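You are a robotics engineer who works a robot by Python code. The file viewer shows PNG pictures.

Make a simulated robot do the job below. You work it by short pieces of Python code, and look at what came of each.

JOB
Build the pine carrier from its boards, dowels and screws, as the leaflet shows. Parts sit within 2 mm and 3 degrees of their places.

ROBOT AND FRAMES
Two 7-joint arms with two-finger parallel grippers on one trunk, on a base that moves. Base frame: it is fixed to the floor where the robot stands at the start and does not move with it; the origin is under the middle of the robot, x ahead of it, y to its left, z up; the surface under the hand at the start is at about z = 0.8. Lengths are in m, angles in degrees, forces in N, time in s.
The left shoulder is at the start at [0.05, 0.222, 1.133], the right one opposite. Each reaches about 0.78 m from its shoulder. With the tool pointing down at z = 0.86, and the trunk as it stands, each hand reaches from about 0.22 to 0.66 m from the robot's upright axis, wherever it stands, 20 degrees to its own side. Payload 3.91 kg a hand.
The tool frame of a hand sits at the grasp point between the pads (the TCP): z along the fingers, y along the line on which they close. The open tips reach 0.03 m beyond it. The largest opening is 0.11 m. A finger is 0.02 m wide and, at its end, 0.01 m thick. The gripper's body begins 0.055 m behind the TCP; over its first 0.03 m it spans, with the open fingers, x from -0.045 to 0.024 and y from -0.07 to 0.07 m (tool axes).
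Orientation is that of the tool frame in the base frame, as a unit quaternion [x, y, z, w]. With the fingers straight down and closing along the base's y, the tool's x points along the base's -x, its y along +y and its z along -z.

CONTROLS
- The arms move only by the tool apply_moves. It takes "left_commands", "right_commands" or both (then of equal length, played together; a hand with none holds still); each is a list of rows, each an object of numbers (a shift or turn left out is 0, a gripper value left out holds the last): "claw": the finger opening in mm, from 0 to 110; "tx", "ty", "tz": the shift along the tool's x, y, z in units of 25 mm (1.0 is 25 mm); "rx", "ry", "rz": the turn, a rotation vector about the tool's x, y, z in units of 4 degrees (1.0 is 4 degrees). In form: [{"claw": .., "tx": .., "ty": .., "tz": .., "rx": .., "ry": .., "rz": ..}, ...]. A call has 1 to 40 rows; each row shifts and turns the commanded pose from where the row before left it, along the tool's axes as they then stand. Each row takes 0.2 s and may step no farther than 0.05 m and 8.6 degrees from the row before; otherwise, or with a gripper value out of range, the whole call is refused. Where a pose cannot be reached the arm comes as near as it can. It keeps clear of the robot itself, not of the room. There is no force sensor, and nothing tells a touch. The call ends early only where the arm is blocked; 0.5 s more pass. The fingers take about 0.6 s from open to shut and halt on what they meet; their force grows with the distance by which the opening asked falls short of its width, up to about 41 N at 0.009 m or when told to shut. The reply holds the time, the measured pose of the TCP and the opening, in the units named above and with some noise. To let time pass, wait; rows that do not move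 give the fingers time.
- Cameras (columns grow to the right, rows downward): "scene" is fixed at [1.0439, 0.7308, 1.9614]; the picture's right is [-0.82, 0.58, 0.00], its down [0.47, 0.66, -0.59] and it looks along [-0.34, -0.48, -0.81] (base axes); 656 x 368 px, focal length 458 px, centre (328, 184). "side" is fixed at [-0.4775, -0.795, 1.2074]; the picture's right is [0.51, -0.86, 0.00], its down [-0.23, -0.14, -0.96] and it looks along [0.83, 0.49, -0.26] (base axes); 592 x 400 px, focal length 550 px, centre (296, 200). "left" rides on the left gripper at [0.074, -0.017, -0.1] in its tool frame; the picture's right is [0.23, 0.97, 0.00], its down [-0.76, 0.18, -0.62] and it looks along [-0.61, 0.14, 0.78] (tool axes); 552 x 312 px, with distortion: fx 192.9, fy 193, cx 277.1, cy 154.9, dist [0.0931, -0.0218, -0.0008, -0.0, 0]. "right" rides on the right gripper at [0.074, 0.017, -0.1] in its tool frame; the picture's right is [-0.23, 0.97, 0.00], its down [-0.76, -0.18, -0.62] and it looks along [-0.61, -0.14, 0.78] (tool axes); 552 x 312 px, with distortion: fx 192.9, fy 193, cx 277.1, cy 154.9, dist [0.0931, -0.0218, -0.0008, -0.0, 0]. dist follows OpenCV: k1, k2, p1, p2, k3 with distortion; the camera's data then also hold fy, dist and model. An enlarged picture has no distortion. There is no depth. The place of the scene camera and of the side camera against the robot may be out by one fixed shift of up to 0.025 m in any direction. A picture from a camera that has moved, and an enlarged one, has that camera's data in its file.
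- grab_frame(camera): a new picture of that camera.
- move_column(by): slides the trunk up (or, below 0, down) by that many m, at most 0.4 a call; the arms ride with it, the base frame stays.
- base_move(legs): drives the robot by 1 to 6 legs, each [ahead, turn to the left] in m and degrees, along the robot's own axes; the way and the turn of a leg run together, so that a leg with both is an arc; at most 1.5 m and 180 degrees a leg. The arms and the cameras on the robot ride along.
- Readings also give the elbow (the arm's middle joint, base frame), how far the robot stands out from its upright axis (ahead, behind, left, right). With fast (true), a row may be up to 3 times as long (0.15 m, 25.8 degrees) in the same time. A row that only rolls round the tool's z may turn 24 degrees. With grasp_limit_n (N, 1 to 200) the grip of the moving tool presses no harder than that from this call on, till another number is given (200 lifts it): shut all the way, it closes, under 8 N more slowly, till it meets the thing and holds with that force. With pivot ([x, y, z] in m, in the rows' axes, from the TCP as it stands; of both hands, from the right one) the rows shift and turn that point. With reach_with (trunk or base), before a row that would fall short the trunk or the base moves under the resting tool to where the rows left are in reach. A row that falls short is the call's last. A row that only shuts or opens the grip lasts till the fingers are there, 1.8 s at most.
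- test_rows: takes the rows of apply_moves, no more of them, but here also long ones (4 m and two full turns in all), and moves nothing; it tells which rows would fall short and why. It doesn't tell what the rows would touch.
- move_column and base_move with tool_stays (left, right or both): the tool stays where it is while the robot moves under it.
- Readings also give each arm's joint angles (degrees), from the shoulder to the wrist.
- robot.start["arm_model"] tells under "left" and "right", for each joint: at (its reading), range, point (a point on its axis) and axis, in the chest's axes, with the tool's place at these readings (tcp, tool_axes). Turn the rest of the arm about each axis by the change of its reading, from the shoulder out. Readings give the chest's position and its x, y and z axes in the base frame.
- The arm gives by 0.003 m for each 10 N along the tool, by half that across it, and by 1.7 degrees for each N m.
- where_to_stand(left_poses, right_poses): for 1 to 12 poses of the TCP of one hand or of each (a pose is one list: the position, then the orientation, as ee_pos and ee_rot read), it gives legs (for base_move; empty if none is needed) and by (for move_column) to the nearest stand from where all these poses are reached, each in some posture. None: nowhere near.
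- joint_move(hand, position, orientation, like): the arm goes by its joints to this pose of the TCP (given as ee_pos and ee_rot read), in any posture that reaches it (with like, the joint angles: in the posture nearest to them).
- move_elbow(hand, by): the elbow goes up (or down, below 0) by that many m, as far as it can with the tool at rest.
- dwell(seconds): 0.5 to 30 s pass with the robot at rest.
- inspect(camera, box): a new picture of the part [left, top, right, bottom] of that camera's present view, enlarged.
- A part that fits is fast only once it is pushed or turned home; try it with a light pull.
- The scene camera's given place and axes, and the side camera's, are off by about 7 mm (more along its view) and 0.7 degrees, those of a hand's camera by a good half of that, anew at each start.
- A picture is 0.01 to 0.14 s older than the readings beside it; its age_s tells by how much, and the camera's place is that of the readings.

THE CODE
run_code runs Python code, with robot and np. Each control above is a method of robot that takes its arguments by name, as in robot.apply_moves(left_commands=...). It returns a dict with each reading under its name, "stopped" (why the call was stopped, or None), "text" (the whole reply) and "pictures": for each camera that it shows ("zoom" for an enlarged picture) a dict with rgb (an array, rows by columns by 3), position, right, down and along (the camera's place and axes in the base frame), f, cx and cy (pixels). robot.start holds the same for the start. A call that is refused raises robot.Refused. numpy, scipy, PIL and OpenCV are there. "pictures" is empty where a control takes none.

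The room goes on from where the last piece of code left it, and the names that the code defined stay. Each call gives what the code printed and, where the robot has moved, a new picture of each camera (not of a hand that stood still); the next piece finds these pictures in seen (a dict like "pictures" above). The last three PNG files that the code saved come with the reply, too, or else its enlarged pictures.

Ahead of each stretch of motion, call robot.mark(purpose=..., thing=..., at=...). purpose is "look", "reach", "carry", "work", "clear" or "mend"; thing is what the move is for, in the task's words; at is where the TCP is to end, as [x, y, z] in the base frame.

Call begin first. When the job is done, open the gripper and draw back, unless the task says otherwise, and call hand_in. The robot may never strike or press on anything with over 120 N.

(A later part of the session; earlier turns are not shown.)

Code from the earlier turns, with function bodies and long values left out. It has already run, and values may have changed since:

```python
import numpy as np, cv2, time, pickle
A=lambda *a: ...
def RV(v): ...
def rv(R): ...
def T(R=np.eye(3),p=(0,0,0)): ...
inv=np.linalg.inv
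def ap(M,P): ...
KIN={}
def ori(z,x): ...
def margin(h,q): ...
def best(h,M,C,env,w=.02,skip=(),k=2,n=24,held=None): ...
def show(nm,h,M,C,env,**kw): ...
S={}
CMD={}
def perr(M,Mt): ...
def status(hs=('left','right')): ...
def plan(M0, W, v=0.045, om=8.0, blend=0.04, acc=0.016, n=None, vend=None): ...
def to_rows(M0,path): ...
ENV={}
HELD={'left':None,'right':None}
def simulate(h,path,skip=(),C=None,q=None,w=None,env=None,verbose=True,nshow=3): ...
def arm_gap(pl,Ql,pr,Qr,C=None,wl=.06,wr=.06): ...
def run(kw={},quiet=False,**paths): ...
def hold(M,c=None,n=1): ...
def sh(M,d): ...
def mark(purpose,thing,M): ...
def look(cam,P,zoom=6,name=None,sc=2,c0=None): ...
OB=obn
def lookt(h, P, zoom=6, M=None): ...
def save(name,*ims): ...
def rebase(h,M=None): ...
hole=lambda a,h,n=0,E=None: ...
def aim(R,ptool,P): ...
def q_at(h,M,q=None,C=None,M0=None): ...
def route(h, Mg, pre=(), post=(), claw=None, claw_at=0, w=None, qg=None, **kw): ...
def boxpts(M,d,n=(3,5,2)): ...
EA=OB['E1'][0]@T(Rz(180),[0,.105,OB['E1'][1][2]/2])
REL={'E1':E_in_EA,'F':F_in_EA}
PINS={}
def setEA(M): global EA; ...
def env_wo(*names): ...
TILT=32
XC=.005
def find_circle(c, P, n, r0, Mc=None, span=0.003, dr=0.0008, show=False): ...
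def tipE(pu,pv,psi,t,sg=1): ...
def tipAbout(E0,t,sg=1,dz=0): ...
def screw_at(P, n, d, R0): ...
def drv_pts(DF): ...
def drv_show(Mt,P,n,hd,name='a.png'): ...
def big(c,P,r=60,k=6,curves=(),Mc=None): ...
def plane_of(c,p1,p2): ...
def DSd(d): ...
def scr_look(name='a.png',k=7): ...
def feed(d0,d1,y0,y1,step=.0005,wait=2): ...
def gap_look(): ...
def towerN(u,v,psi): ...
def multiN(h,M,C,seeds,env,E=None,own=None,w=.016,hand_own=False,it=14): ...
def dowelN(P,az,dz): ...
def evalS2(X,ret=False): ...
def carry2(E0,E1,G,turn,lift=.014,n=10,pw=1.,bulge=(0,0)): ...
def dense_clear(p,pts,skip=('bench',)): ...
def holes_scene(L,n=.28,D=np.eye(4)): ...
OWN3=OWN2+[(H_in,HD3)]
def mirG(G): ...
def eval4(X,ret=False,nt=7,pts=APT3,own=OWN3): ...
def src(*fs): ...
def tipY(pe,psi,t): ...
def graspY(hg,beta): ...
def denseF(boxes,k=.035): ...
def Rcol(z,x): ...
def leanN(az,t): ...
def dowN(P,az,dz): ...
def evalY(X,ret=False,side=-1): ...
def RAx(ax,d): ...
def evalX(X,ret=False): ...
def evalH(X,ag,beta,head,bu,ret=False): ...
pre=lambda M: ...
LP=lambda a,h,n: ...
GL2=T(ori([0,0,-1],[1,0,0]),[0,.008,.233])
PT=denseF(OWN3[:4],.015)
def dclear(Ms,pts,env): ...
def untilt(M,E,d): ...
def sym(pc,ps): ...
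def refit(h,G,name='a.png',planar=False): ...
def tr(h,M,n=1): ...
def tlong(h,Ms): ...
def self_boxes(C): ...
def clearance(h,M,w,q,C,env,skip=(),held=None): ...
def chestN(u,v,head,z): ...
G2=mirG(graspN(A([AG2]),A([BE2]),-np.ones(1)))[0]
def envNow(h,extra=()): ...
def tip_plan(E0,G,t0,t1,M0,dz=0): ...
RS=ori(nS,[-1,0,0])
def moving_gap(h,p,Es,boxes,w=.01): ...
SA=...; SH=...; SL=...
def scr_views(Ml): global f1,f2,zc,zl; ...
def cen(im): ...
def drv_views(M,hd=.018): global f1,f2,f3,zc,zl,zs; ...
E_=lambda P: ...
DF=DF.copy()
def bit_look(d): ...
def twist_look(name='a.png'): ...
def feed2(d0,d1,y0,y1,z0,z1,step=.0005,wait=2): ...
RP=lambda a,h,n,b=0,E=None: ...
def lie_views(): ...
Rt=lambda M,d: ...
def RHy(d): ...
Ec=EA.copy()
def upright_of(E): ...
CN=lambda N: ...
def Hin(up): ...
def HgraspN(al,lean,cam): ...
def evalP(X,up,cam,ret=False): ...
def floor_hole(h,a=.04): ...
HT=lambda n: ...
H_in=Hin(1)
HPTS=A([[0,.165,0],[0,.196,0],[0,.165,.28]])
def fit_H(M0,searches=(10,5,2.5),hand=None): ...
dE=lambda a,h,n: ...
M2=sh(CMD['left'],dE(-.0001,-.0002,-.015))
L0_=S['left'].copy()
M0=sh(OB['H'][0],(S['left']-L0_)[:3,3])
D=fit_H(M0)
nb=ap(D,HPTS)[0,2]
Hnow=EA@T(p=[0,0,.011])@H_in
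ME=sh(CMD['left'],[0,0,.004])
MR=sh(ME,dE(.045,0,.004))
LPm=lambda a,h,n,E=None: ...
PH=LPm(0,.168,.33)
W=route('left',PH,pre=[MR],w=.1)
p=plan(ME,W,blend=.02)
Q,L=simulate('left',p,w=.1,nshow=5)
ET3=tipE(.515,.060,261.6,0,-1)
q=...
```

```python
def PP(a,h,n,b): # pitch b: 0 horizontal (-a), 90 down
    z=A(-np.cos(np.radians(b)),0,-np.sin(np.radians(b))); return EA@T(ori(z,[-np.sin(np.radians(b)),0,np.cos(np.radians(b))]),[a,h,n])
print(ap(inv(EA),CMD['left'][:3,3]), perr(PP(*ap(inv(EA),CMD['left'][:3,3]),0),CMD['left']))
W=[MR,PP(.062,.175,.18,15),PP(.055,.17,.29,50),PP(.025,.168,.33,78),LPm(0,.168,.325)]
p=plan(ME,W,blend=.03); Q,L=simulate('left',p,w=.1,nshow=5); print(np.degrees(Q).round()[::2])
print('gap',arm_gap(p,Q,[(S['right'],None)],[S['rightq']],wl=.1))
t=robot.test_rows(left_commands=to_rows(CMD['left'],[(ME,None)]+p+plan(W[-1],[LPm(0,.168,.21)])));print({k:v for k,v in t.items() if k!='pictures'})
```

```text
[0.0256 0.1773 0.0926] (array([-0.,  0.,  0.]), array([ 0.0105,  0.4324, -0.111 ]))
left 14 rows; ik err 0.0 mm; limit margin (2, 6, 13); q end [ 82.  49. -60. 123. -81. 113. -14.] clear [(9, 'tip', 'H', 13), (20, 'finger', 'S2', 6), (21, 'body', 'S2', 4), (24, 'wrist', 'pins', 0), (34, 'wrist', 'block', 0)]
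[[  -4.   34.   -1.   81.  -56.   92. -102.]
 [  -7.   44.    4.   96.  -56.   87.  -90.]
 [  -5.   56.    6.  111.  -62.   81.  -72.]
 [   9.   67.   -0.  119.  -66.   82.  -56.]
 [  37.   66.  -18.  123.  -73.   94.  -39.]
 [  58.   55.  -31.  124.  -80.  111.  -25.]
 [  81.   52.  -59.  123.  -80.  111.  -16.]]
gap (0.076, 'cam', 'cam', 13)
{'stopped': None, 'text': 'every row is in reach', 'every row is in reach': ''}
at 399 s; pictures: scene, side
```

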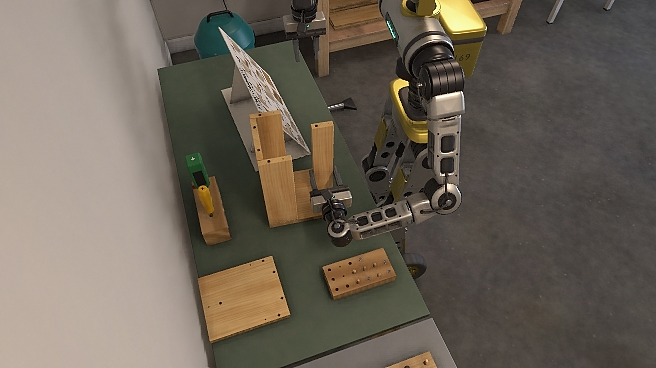

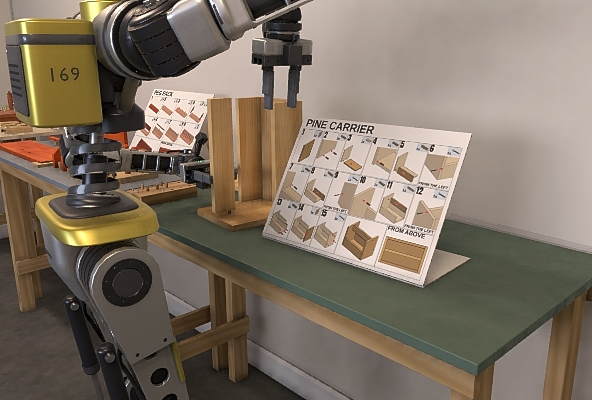

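```python
mark('clear','handle',MR)
run(left=hold(ME,None,1)+hold(ME,100,1),quiet=True)
W=[MR,PP(.062,.175,.18,15),PP(.055,.172,.285,50),(PP(.022,.168,.318,80),104),LPm(0,.168,.30),LPm(0,.168,.25)]
p=plan(ME,W,blend=.025,vend=.012); Q,L=simulate('left',p,w=.1,nshow=5)
assert L[0][0]>.004
mark('reach','handle',W[-1])
run(left=p)
D=fit_H(OB['H'][0])
```

```text
left joints allow a turn about the tool's z of : [80.0, -310.0]
left 16 rows; ik err 0.0 mm; limit margin (0, 6, 13); q end [ 65.  49. -56. 126. -96. 111. -16.] clear [(10, 'tip', 'H', 12), (19, 'body', 'S2', 5), (21, 'finger', 'S2', 7), (24, 'wrist', 'pins', 0), (34, 'wrist', 'block', 0)]
left joints allow a turn about the tool's z of : [150.0, -190.0]
left [0.5448 0.1912 1.0644] w 103.7 q [ 73.  52. -66. 127. -92. 105. -16.] err mm [-4.8  1.6 -1. ] deg [ 0.04 -0.48  0.04]
chest [0.177  0.0565 1.2328] head -8.60 t 403.1
start [[0.0, 165.0, 11.0], [0.0, 196.0, 11.0], [0.0, 165.0, 291.0]]
fit ['H'] moved mm [-0.52  0.27  0.28] deg [ 0.03 -0.06  1.9 ] n 248 sd [0.1 0.1 0.1 0.9 0.7 1.3]
   med px 0.46, share within 1 px 0.82
holes [[0.83, 165.42, 11.3], [-0.2, 196.4, 11.27], [0.62, 165.69, 291.3]] rot [-0.06 -0.04  1.9 ] [78, 75, 59, 36]
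at 403 s; pictures: scene, left, side, a.png
```

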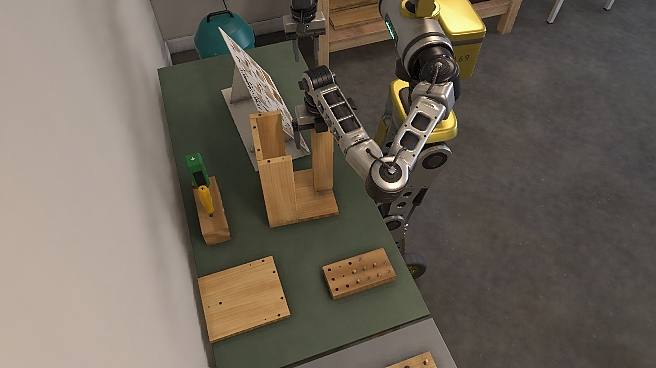

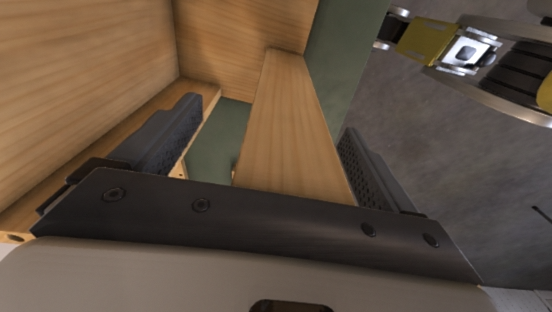

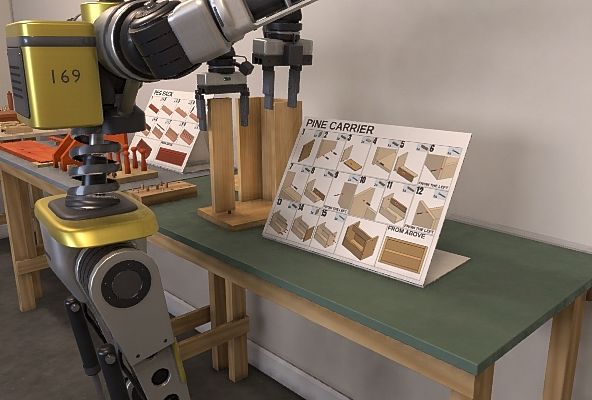

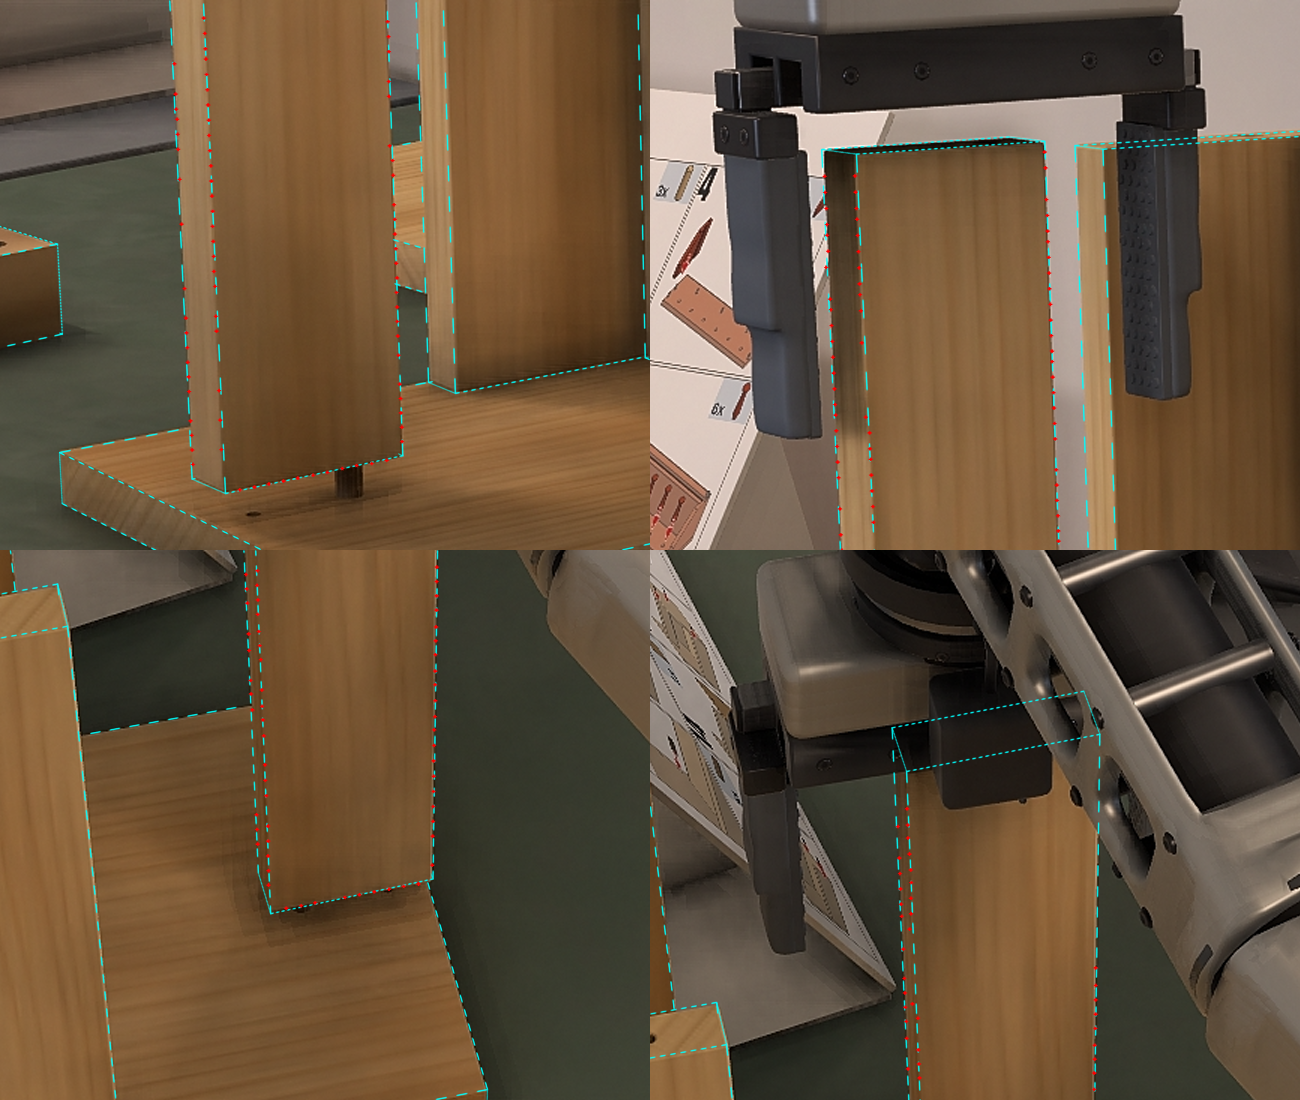

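```python
M1=LPm(0,.166,.239); M2=LPm(0,.163,.207)
mark('work','handle',LPm(0,.168,.225))
run(left=plan(CMD['left'],[M1],v=.008,acc=.006)+plan(M1,[M2],v=.004,acc=.004))
print(ap(inv(EA),S['left'][:3,3])*1e3)
D=fit_H(EA@T(p=[0,0,.001])@H_in)
```

```text
left joints allow a turn about the tool's z of : [150.0, -190.0]
left [0.5479 0.1901 1.041 ] w 103.7 q [ 72.  53. -71. 126. -96. 100. -18.] err mm [-6.6  1.1 18.6] deg [ 0.07  0.09 -0.22]
chest [0.1739 0.0561 1.2352] head -8.59 t 405.5
[  0.3062 169.6907 225.5985]
start [[0.0, 165.0, 1.0], [-0.0, 196.0, 1.0], [0.0, 165.0, 281.0]]
fit ['H'] moved mm [-0.41 -0.15 -0.54] deg [ 0.14 -0.1   1.22] n 224 sd [0.1 0.1 0.1 0.9 0.6 1.5]
   med px 0.47, share within 1 px 0.79
holes [[0.52, 165.2, 0.49], [-0.14, 196.19, 0.44], [-0.24, 165.59, 280.49]] rot [-0.08 -0.15  1.22] [91, 45, 59, 29]
at 406 s; pictures: scene, right, left, side, a.png
```

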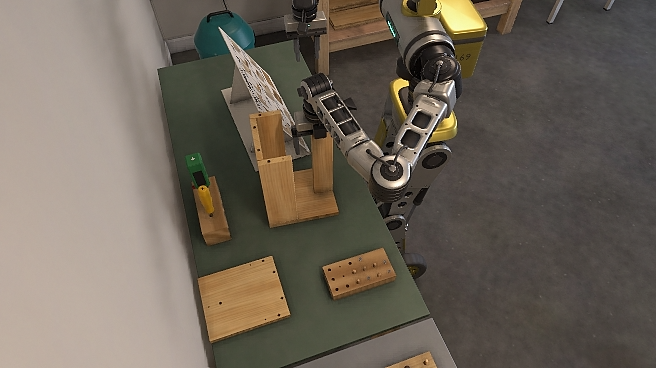

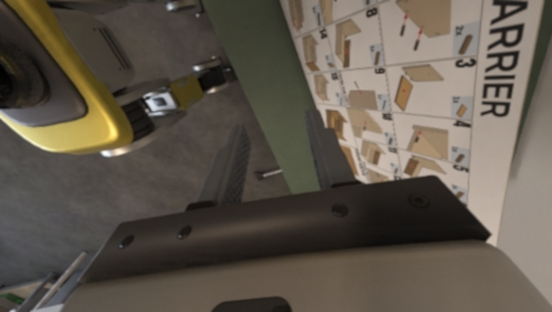

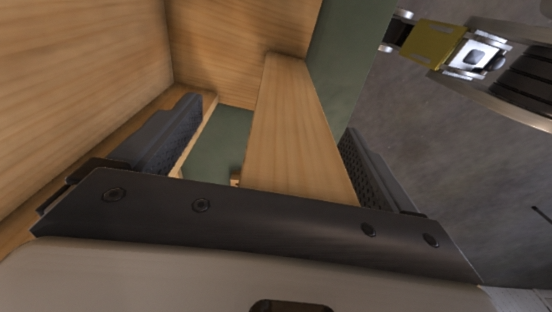

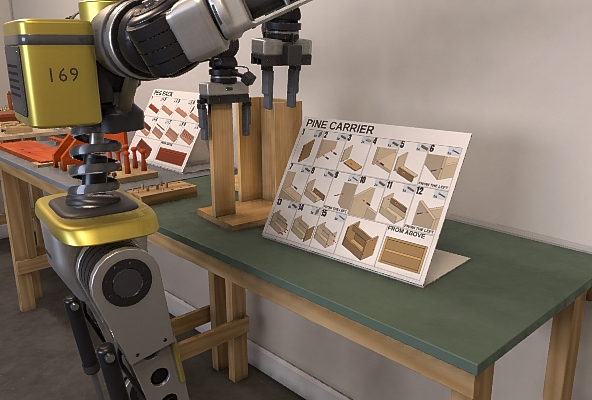

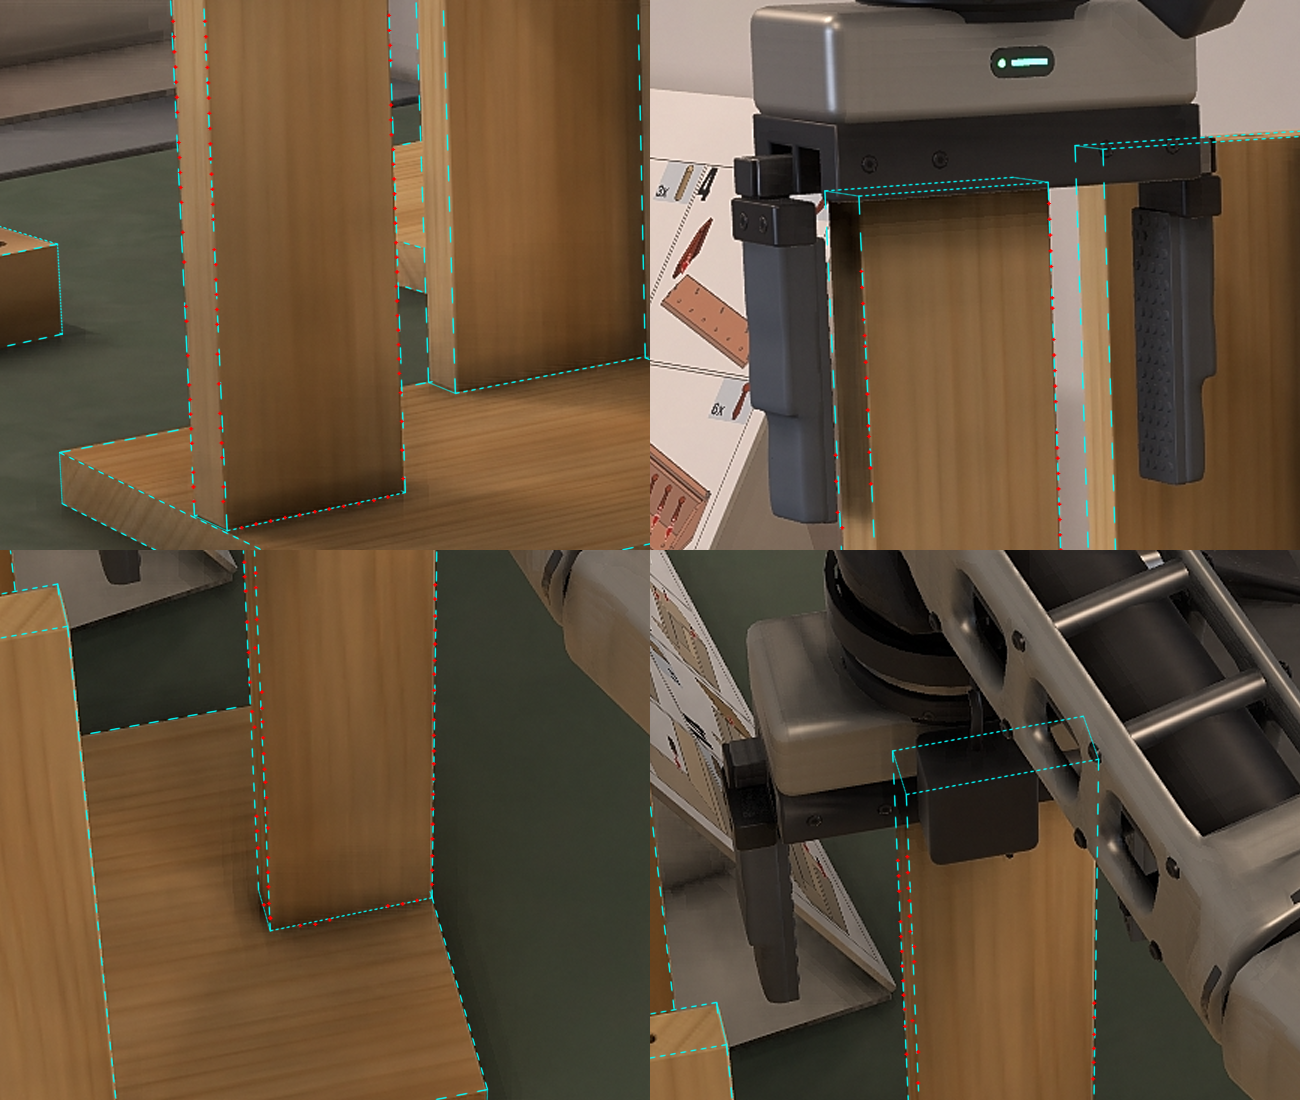

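```python
M3=sh(CMD['left'],[0,0,-.0035])
run(left=plan(CMD['left'],[M3],v=.002,acc=.002))
print(ap(inv(EA),S['left'][:3,3])*1e3)
D=fit_H(EA@T(p=[0,0,.0003])@H_in,searches=(5,2.5))
z=look('side',hole(0,.19,0),6); z2=lookt('left',hole(-.009,.18,0),6); save('b.png',big(z,1.5) if False else z['rgb'],z2['rgb'])
```

```text
left joints allow a turn about the tool's z of : [150.0, -190.0]
left [0.5479 0.19   1.041 ] w 103.7 q [ 72.  53. -71. 126. -96. 100. -18.] err mm [-6.7  0.9 22.1] deg [ 0.    0.   -0.22]
chest [0.1737 0.056  1.2351] head -8.59 t 406.1
[  0.1757 169.7451 225.5985]
start [[0.0, 165.0, 0.3], [-0.0, 196.0, 0.3], [0.0, 165.0, 280.3]]
fit ['H'] moved mm [-0.49 -0.22  0.16] deg [ 0.23 -0.13  1.56] n 235 sd [0.1 0.1 0.1 0.9 0.7 1.4]
   med px 0.49, share within 1 px 0.82
holes [[0.75, 165.23, 0.49], [-0.09, 196.22, 0.44], [-0.46, 165.71, 280.49]] rot [-0.1  -0.25  1.56] [94, 49, 64, 28]
at 406 s; pictures: scene, side, a.png, b.png
```

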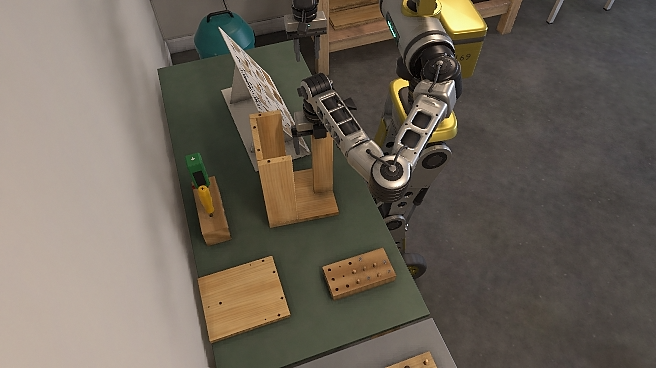

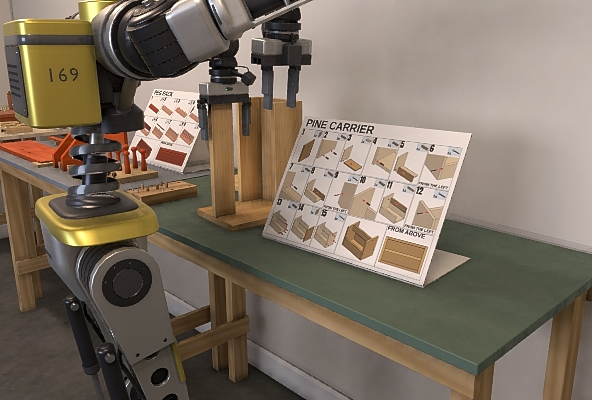

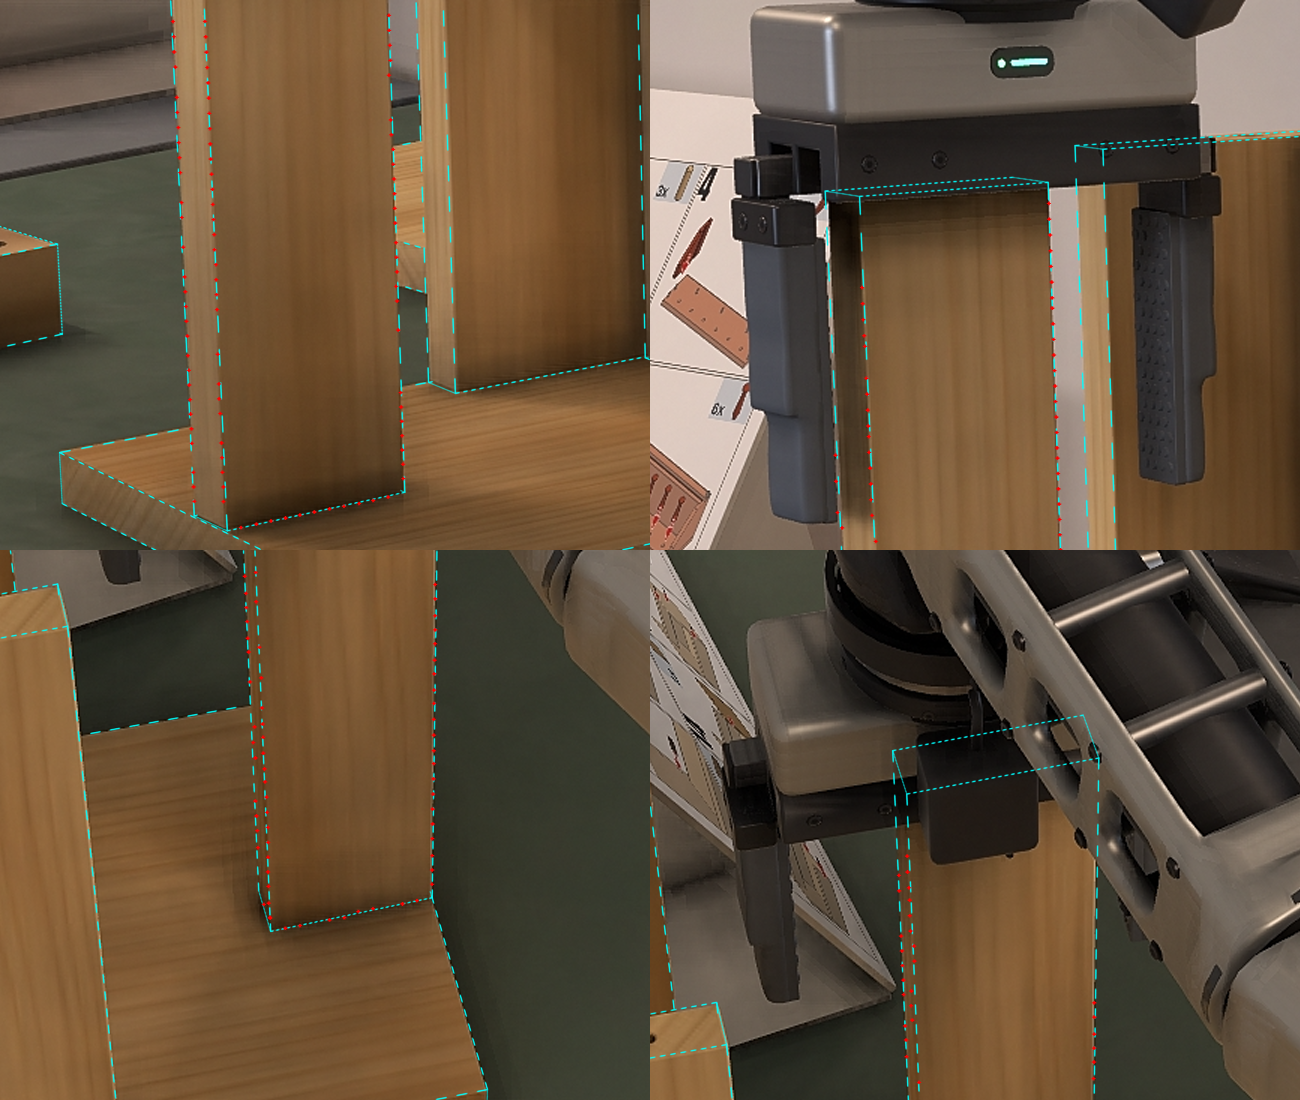

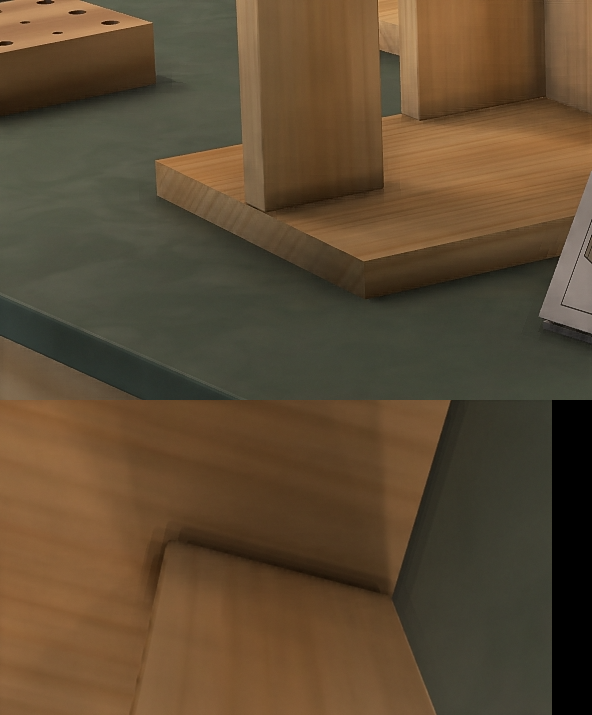

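```python
import cv2
zs=[look('side',hole(0,.19,0),6) for i in range(6)]
im=np.mean([z['rgb'].astype(float) for z in zs],0).astype(np.uint8)
a=cv2.resize(im[170:225,230:395],None,fx=7,fy=7,interpolation=cv2.INTER_CUBIC); b=cv2.resize(im[85:140,390:555],None,fx=7,fy=7,interpolation=cv2.INTER_CUBIC)
save('a.png',a,b)
```

```text
at 406 s; pictures: a.png
```

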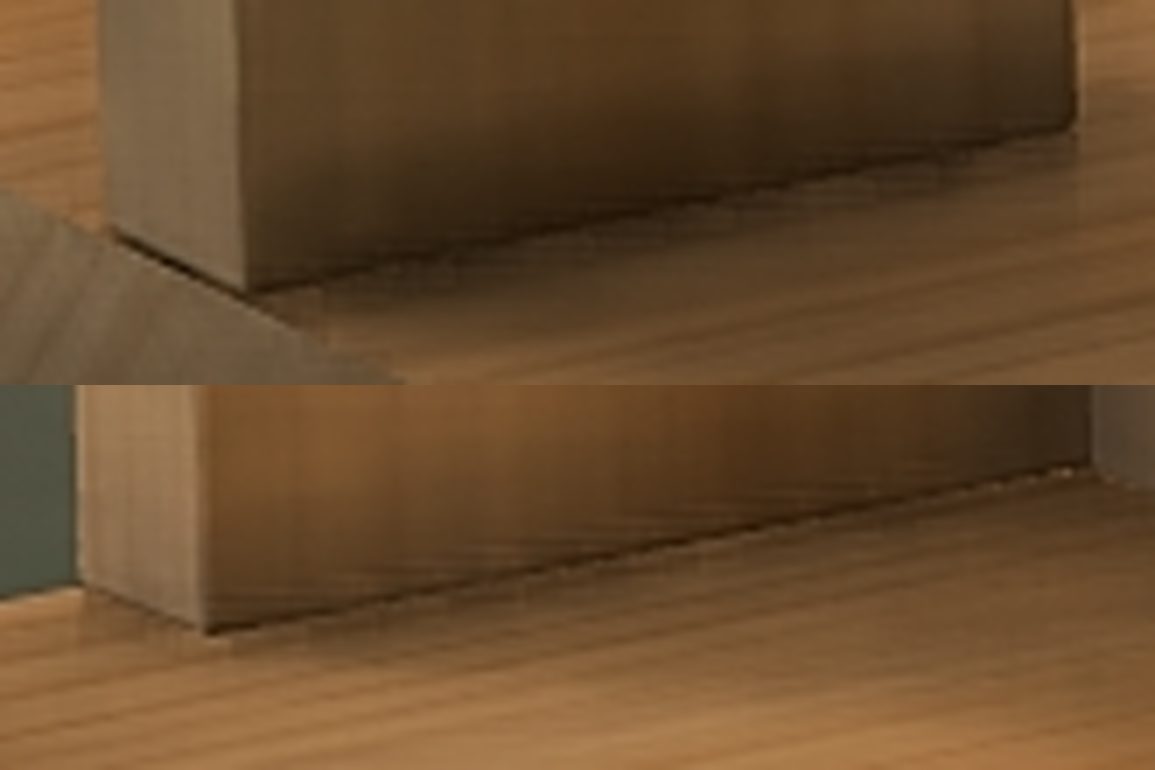

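```python
PINS.pop('d3'); ENV.pop('d3'); REL['H']=H_in; setEA(EA); print([k for k in ENV], perr(OB['H'][0],EA@H_in))
ENV['H']=OB['H']
Mu=sh(CMD['left'],[0,0,.03]); Mu2=LPm(0,.165,.328)
W=[LPm(0,.166,.25),Mu2,(LPm(0,.09,.335),40),LPm(0,.005,.325)]
p=plan(CMD['left'],W,blend=.012); Q,L=simulate('left',p[2:],w=.104,nshow=4)
print(robot.test_rows(left_commands=to_rows(CMD['left'],p))['text'])
assert L[0][0]>.003
mark('reach','carrier frame',LPm(0,.008,.233))
run(left=p)
o=holes_scene([(0.001,.165,.004),(0.001,.196,.002),(.082,.028,.004),(.082,.064,.002)],n=.2803)
Mt,im=floor_hole('left',-.04); print('true in EA',ap(inv(EA),Mt[:3,3])*1e3); save('a.png',im)
```

```text
['bench', 'wall', 'sheet', 'gusset', 'plate', 'holder', 'yellow', 'block', 'pins', 'neigh', 'E2', 'E1', 'F', 'S1', 'S2', 'driver', 'H'] (array([0., 0., 0.]), array([0., 0., 0.]))
left 7 rows; ik err 0.0 mm; limit margin (3, 6, 2); q end [ 88.  34. -69.  80. -95. 109. -43.] clear [(8, 'tip', 'H', 0), (17, 'tip', 'F', 5), (64, 'finger', 'S1', 0), (64, 'finger', 'S2', 0)]
every row is in reach
left joints allow a turn about the tool's z of : [130.0, -210.0]
left [0.7064 0.1731 1.1397] w 40.1 q [ 96.  36. -81.  83. -87. 103. -41.] err mm [-5.2  2.1 -0.7] deg [ 0.03 -0.32  0.04]
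chest [0.1769 0.0586 1.2357] head -8.59 t 408.5
(0.001, 0.165) [ -1.65 162.34 280.3 ] r 3.85 sc 0.07
(0.001, 0.196) [  2.39 197.75 280.3 ] r 1.65 sc 0.06
(0.082, 0.028) [ 83.31  27.97 280.3 ] r 4.10 sc 0.82
(0.082, 0.064) [ 83.14  64.03 280.3 ] r 1.45 sc 0.92
true-read by floor hole (a,h,n) mm [-2.84 -0.02  0.  ] r 3.95 sc 0.84
true in EA [ -1.3043  10.3443 324.2984]
at 409 s; pictures: scene, right, left, side, a.png
```

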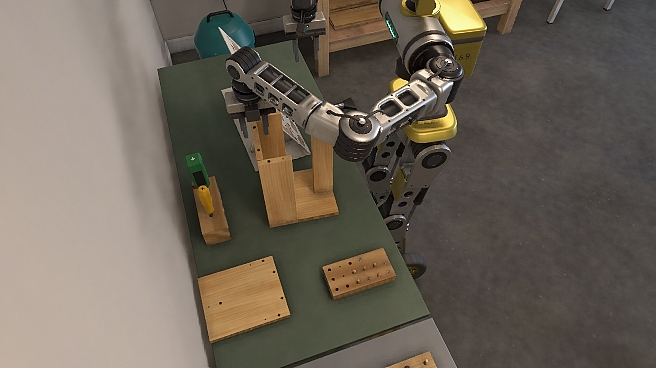

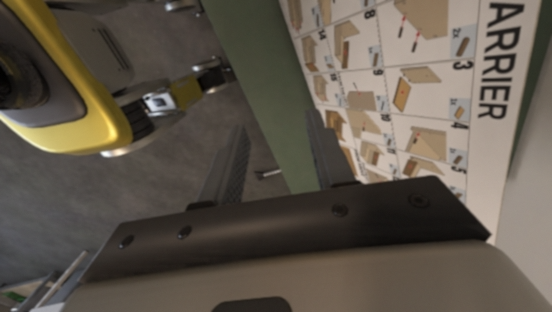

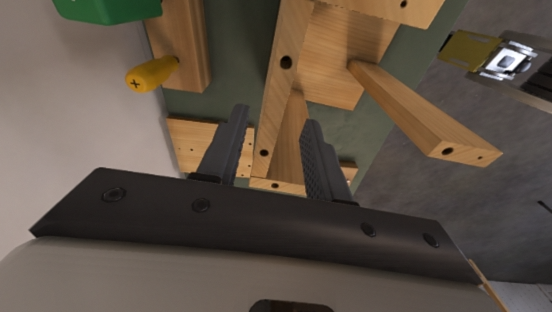

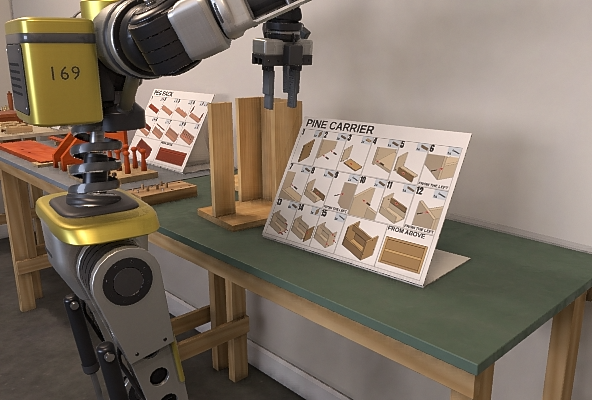

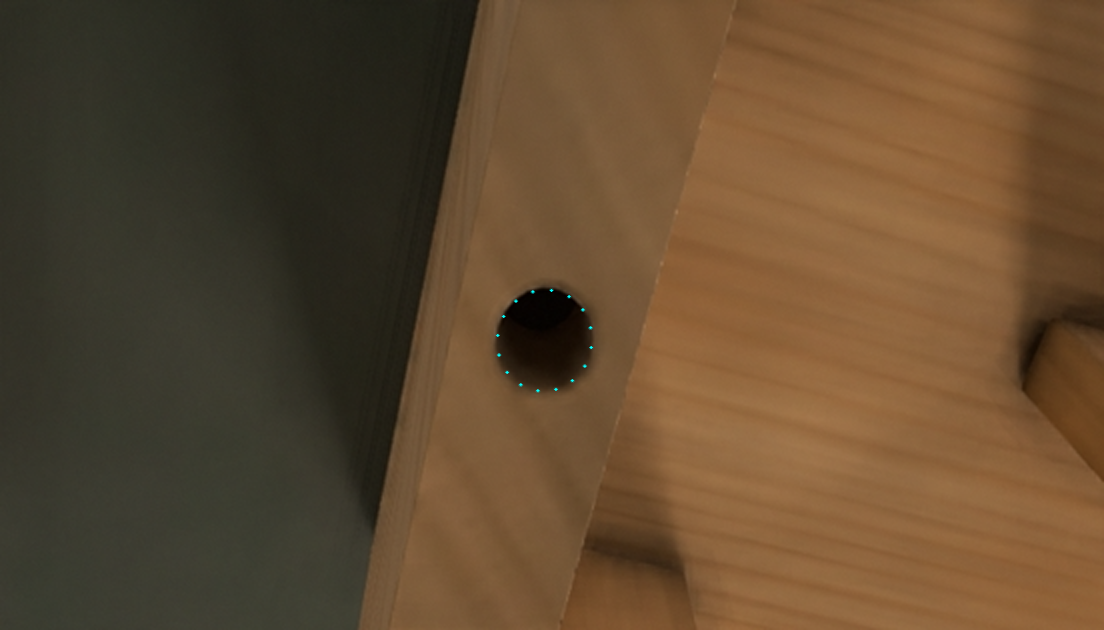

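```python
rebase('left',Mt)
dtr=Mt[:3,3]-S['left'][:3,3]; out=[]
for a,h_,r_ in [(0,.165,.004),(0,.196,.0015),(.082,.028,.004),(.04,.008,.004),(-.082,.064,.0015)]:
    P=ap(EA,[a,h_,.2803]); z=lookt('left',P,6); Pc,rr,sc=find_circle(z,P-dtr,EA[:3,2],r_,span=.003,dr=.0004); print((a,h_),(ap(inv(EA),Pc+dtr)*1e3).round(2),round(rr*1e3,2),round(sc,2))
GL3=T(ori([0,0,-1],[-1,0,0]),[0,.008,.233])
print('OWN3',OWN3.shape if hasattr(OWN3,'shape') else type(OWN3)); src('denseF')
PTH=np.vstack([PT,boxpts(REL['H'],OB['H'][1],(20,6,3))]); print(PT.shape)
print('tip place',ap(ET3,[[0,.105,0],[-.09,0,0],[.09,0,0],[-.09,.21,0],[.09,.21,0]]).round(3).tolist(), 'now',ap(EA,[[0,.105,0],[-.09,0,0],[.09,0,0],[-.09,.21,0],[.09,.21,0]]).round(3).tolist())
print('at tip place',dclear([ET3],PTH,envNow('left')))
for t in (15,30,45,60,75,90): print(t,dclear([tipAbout(ET3,t,-1)],PTH,{k:v for k,v in envNow('left').items() if not k.startswith('other')}))
E90=tipAbout(ET3,90,-1); print('screw hole',ap(E90,[0,.196,-.0156]),'handle free end',ap(E90,[0,.18,.28]))
```

```text
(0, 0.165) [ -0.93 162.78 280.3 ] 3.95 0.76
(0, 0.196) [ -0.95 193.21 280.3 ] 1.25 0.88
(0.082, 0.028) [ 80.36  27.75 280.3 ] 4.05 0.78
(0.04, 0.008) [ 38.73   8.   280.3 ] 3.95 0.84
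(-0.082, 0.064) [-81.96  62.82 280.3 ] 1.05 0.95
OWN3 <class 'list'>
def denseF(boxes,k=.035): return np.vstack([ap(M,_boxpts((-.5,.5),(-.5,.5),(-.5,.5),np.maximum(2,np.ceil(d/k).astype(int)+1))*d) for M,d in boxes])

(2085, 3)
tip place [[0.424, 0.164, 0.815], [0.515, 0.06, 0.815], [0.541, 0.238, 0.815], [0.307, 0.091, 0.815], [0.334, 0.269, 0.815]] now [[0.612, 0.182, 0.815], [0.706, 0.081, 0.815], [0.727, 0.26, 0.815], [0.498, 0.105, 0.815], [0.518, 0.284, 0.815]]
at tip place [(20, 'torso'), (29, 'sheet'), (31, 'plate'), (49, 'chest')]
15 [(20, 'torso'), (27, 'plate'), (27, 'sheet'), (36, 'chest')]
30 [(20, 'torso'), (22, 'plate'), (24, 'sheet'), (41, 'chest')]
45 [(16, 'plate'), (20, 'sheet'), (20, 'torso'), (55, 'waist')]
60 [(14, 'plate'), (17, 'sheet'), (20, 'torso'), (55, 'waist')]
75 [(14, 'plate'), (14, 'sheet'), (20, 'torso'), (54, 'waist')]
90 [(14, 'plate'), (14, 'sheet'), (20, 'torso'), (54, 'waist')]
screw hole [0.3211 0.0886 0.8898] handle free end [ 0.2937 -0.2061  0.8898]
at 409 s; pictures: 1296_zoom.png, 1297_zoom.png, 1298_zoom.png
```

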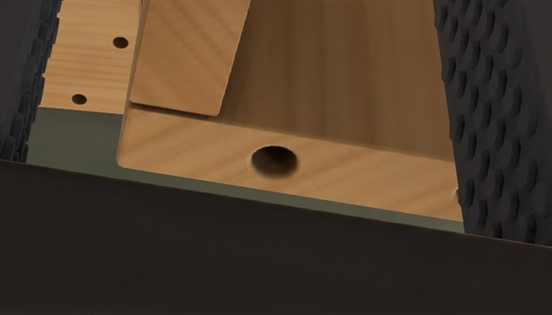

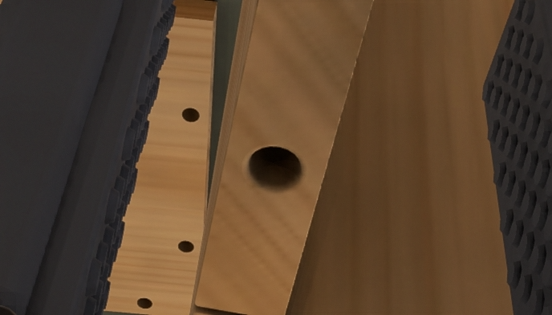

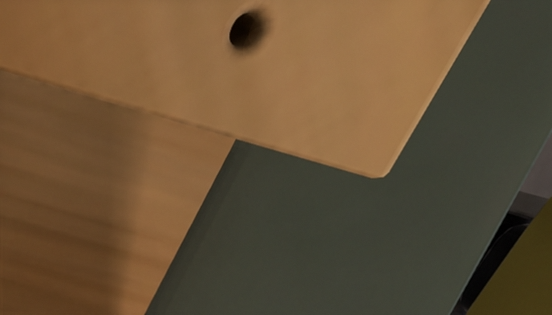

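```python
print('DF',DF.round(3).tolist(),'SH',SH,'SA',SA,'SL',SL); print('G2',G2.round(3).tolist()); print('RS',RS.round(2).tolist())
Ec_old=Ec.copy(); Ec=E90
envL={k:v for k,v in ENV.items() if k not in REL}; envL.update({k:(Ec@REL[k],OB[k][1]) for k in REL})
nS=Ec[:3,2]; scr=ap(Ec,[0,.196,-.0156])
for b in (0,-15,-30,-45):
    for up in (1,-1):
        M=Ec@T(ori([np.sin(np.radians(b)),0,-np.cos(np.radians(b))],[up,0,0]),[0,.1805,.245])
        show('R handle b %d up %d'%(b,up),'right',M,S['C'],{k:v for k,v in envL.items() if k!='H'},w=.07,k=2,n=30)
```

```text
DF [[0.883, 0.0, 0.469, 0.078], [-0.0, 1.0, 0.0, 0.0], [-0.469, -0.0, 0.883, 0.157], [0.0, 0.0, 0.0, 1.0]] SH [-0.      0.0002  0.0225] SA [-0.0088 -0.0222  0.9997] SL 0.03462937557113737
G2 [[0.996, 0.0, 0.087, 0.015], [0.0, -1.0, 0.0, 0.008], [0.087, 0.0, -0.996, 0.233], [0.0, 0.0, 0.0, 1.0]]
RS [[-0.99, -0.0, -0.14], [0.14, -0.0, -0.99], [-0.0, -1.0, 0.0]]
R handle b 0 up 1 right 
    0.050 [ -40.   34.    7.  101.  -55.   90. -117.] (0.0591, 'body', 'S1') elbow [ 0.03 -0.31  1.04]
    0.050 [-41.  38.   4. 101. 128. -86.  60.] (0.0591, 'body', 'S1') elbow [ 0.03 -0.33  1.05]
R handle b 0 up -1 right 
    0.050 [  27.   75. -102.  101.    3.   65.   14.] (0.0591, 'body', 'S1') elbow [ 0.19 -0.45  1.15]
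    0.050 [ 21.  76. -95. 101.   1.  64.  16.] (0.0591, 'body', 'S1') elbow [ 0.18 -0.45  1.15]
R handle b -15 up 1 right 
    0.043 [-42.  24.  19. 113. 105. -94.  75.] (0.0457, 'body', 'S2') elbow [ 0.01 -0.27  1.02]
    0.041 [ -46.   34.   13.  113.  -68.   83. -108.] (0.0457, 'body', 'S2') elbow [ 0.01 -0.31  1.05]
R handle b -15 up -1 right 
    0.046 [-33.  79. -32. 113. -21.  49.  36.] (0.0457, 'body', 'S2') elbow [ 0.13 -0.45  1.17]
    0.042 [ -42.   23.   19.  113.  104.  -94. -105.] (0.0457, 'body', 'S2') elbow [ 0.01 -0.27  1.02]
R handle b -30 up 1 right 
    0.036 [-44.  20.  23. 124.  89. -94.  83.] (0.0361, 'body', 'S2') elbow [ 0.   -0.25  1.02]
    0.036 [-44.  21.  23. 124.  90. -93.  83.] (0.0361, 'body', 'S2') elbow [ 0.   -0.25  1.02]
R handle b -30 up -1 right 
    0.036 [-45.  22.  22. 124.  91. -91. -97.] (0.0361, 'body', 'S2') elbow [-0.   -0.26  1.03]
    0.036 [-45.  22.  22. 124. -90.  92.  83.] (0.0361, 'body', 'S2') elbow [-0.   -0.26  1.03]
R handle b -45 up 1 right 
    0.020 [-47.  25.  20. 134.  76. -87.  93.] (0.0263, 'body', 'S2') elbow [-0.01 -0.27  1.04]
    0.020 [ -50.   32.   18.  134. -101.   80.  -85.] (0.0263, 'body', 'S2') elbow [-0.01 -0.3   1.06]
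R handle b -45 up -1 right 
    0.020 [-56.  47.  14. 134.  85. -63. -83.] (0.0263, 'body', 'S2') elbow [ 0.01 -0.37  1.11]
    0.020 [-49.  29.  19. 134.  78. -83. -86.] (0.0263, 'body', 'S2') elbow [-0.01 -0.29  1.05]
at 409 s; pictures: none, as the robot has not moved
```

```python
print('TILT',TILT,'XC',XC); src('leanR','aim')
envS={k:v for k,v in envL.items()}
for roll in (0,-20,20,-40,40,180,140,-140):
    R0=RV(nS*np.radians(roll))@ori(nS,-Ec[:3,1]*-1)  # tool x towards the robot at roll 0
    M=screw_at(scr,nS,-.018,R0); b=best('left',M,S['C'],envS,w=.016,k=2,n=30)
    print('roll',roll,M[:3,3].round(3),[(round(s,3),q.tolist(),c) for s,q,c,e in b])
for tl in (15,20,25):
    R0=RV(Ec[:3,0]*np.radians(tl))@ori(nS,-Ec[:3,1]); 
    if R0[:3,2]@Ec[:3,1]<0: R0=RV(-Ec[:3,0]*np.radians(tl))@ori(nS,-Ec[:3,1])
    M=aim(R0,[0,0,.0225],scr-nS*.017); b=best('left',M,S['C'],envS,w=.016,k=2,n=30)
    print('tilt',tl,M[:3,3].round(3),[(round(s,3),q.tolist(),c) for s,q,c,e in b])
```

```text
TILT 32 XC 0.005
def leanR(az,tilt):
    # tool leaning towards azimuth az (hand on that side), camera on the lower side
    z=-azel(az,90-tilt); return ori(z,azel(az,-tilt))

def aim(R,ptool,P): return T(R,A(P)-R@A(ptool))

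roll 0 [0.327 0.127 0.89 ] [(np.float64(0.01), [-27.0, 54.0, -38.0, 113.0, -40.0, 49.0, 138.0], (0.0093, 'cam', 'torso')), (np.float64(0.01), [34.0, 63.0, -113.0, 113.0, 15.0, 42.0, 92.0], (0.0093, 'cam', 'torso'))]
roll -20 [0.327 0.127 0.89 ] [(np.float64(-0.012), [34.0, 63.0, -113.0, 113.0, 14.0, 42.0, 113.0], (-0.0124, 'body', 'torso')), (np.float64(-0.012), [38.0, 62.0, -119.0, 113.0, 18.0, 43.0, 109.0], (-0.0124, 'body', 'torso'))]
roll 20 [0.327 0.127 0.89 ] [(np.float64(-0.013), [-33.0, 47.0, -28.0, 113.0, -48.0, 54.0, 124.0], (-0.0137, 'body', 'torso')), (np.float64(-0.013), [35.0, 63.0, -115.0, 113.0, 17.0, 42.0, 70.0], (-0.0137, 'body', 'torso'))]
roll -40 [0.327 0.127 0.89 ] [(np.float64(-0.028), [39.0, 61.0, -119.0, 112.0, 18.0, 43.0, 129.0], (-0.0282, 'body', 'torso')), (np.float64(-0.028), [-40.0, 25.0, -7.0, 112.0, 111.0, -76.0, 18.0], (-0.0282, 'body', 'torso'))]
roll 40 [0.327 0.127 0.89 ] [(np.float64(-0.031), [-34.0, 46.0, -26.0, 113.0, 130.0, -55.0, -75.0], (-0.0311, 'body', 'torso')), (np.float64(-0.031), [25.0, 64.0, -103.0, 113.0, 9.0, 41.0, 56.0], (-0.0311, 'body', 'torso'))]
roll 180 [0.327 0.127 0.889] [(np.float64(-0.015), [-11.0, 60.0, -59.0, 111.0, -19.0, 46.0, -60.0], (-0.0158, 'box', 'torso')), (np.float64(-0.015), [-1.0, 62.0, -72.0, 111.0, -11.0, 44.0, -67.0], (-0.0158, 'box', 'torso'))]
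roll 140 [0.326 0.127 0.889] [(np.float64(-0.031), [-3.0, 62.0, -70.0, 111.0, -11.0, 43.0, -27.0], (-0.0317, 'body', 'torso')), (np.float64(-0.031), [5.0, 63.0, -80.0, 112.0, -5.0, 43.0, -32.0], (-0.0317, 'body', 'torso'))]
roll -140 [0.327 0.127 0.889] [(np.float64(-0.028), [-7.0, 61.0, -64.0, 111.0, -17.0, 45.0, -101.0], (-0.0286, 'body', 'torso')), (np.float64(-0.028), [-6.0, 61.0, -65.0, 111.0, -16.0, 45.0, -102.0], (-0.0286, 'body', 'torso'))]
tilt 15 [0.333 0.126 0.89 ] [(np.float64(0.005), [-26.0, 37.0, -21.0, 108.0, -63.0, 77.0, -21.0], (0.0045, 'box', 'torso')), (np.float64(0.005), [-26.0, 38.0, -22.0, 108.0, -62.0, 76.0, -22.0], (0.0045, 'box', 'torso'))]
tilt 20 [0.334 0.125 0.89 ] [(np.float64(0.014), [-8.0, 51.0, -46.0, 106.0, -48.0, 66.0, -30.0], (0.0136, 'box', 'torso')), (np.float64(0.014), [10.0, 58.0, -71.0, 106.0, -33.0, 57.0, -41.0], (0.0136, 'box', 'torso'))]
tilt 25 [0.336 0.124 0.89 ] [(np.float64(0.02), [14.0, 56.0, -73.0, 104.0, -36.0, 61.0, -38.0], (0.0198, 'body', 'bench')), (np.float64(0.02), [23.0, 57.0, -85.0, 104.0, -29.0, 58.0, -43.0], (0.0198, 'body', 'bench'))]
at 409 s; pictures: none, as the robot has not moved
```

```python
rebase('left',Mt)
G=EA@GL3
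p=plan(CMD['left'],[sh(G,[0,0,.06]),G],blend=.01,vend=.012); simulate('left',p,nshow=3)
mark('reach','carrier frame',G)
run(left=p+hold(G,0),quiet=True); status(('left',)); EA0=EA.copy(); Gr=inv(EA)@S['left']; print('grip',(Gr[:3,3]*1e3).round(1))
mark('carry','carrier frame',ET3@GL3)
run(left=plan(CMD['left'],[sh(G,[0,0,.023])],acc=.007))
refit('left',Gr); print('tilt',np.degrees(rv(EA0[:3,:3].T@EA[:3,:3])).round(2),'shift',(EA-EA0)[:3,3]*1e3)
```

```text
left 5 rows; ik err 0.0 mm; limit margin (13, 6, 0); q end [ 87.  38. -85.  85. -93.  93. -41.] clear [(8, 'body', 'F', 4), (11, 'tip', 'F', 0), (12, 'finger', 'F', 2)]
left joints allow a turn about the tool's z of : [130.0, -210.0]
left [0.7099 0.1739 1.0486] w 15.7 q [ 86.  38. -84.  84. -93.  94. -42.] err mm [1.3 2.6 0.2] deg [ 0.31  0.19 -0.22]
chest [0.1766 0.0586 1.2357] head -8.59 t 410.5
grip [  2.7   7.  233.2]
left joints allow a turn about the tool's z of : [130.0, -210.0]
left [0.7093 0.1735 1.0716] w 15.7 q [ 88.  38. -83.  84. -92.  96. -41.] err mm [0.7 2.2 0.2] deg [-0.17  0.15 -0.06]
chest [0.1773 0.0565 1.2374] head -8.60 t 412.2
fit ['E1', 'F', 'S1', 'S2', 'H'] moved mm [ 1.52  0.51 -0.32] deg [ 0.22 -0.02 -0.31] n 497 sd [0.  0.1 0.1 0.6 0.4 0.3]
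   med px 0.39, share within 1 px 0.78
   End A centre [0.6133 0.1808 0.838 ] a [ 0.117  0.993 -0.004] n [-0.001  0.005  1.   ] psi -96.71
corners [[0.707, 0.0791, 0.8229], [0.7281, 0.2579, 0.8221], [0.5829, 0.0937, 0.8227], [0.6039, 0.2725, 0.8219]]
tilt [-0.08  0.26 -0.15] shift [ 1.0506 -1.8092 22.7055]
at 412 s; pictures: scene, left, side, a.png
```

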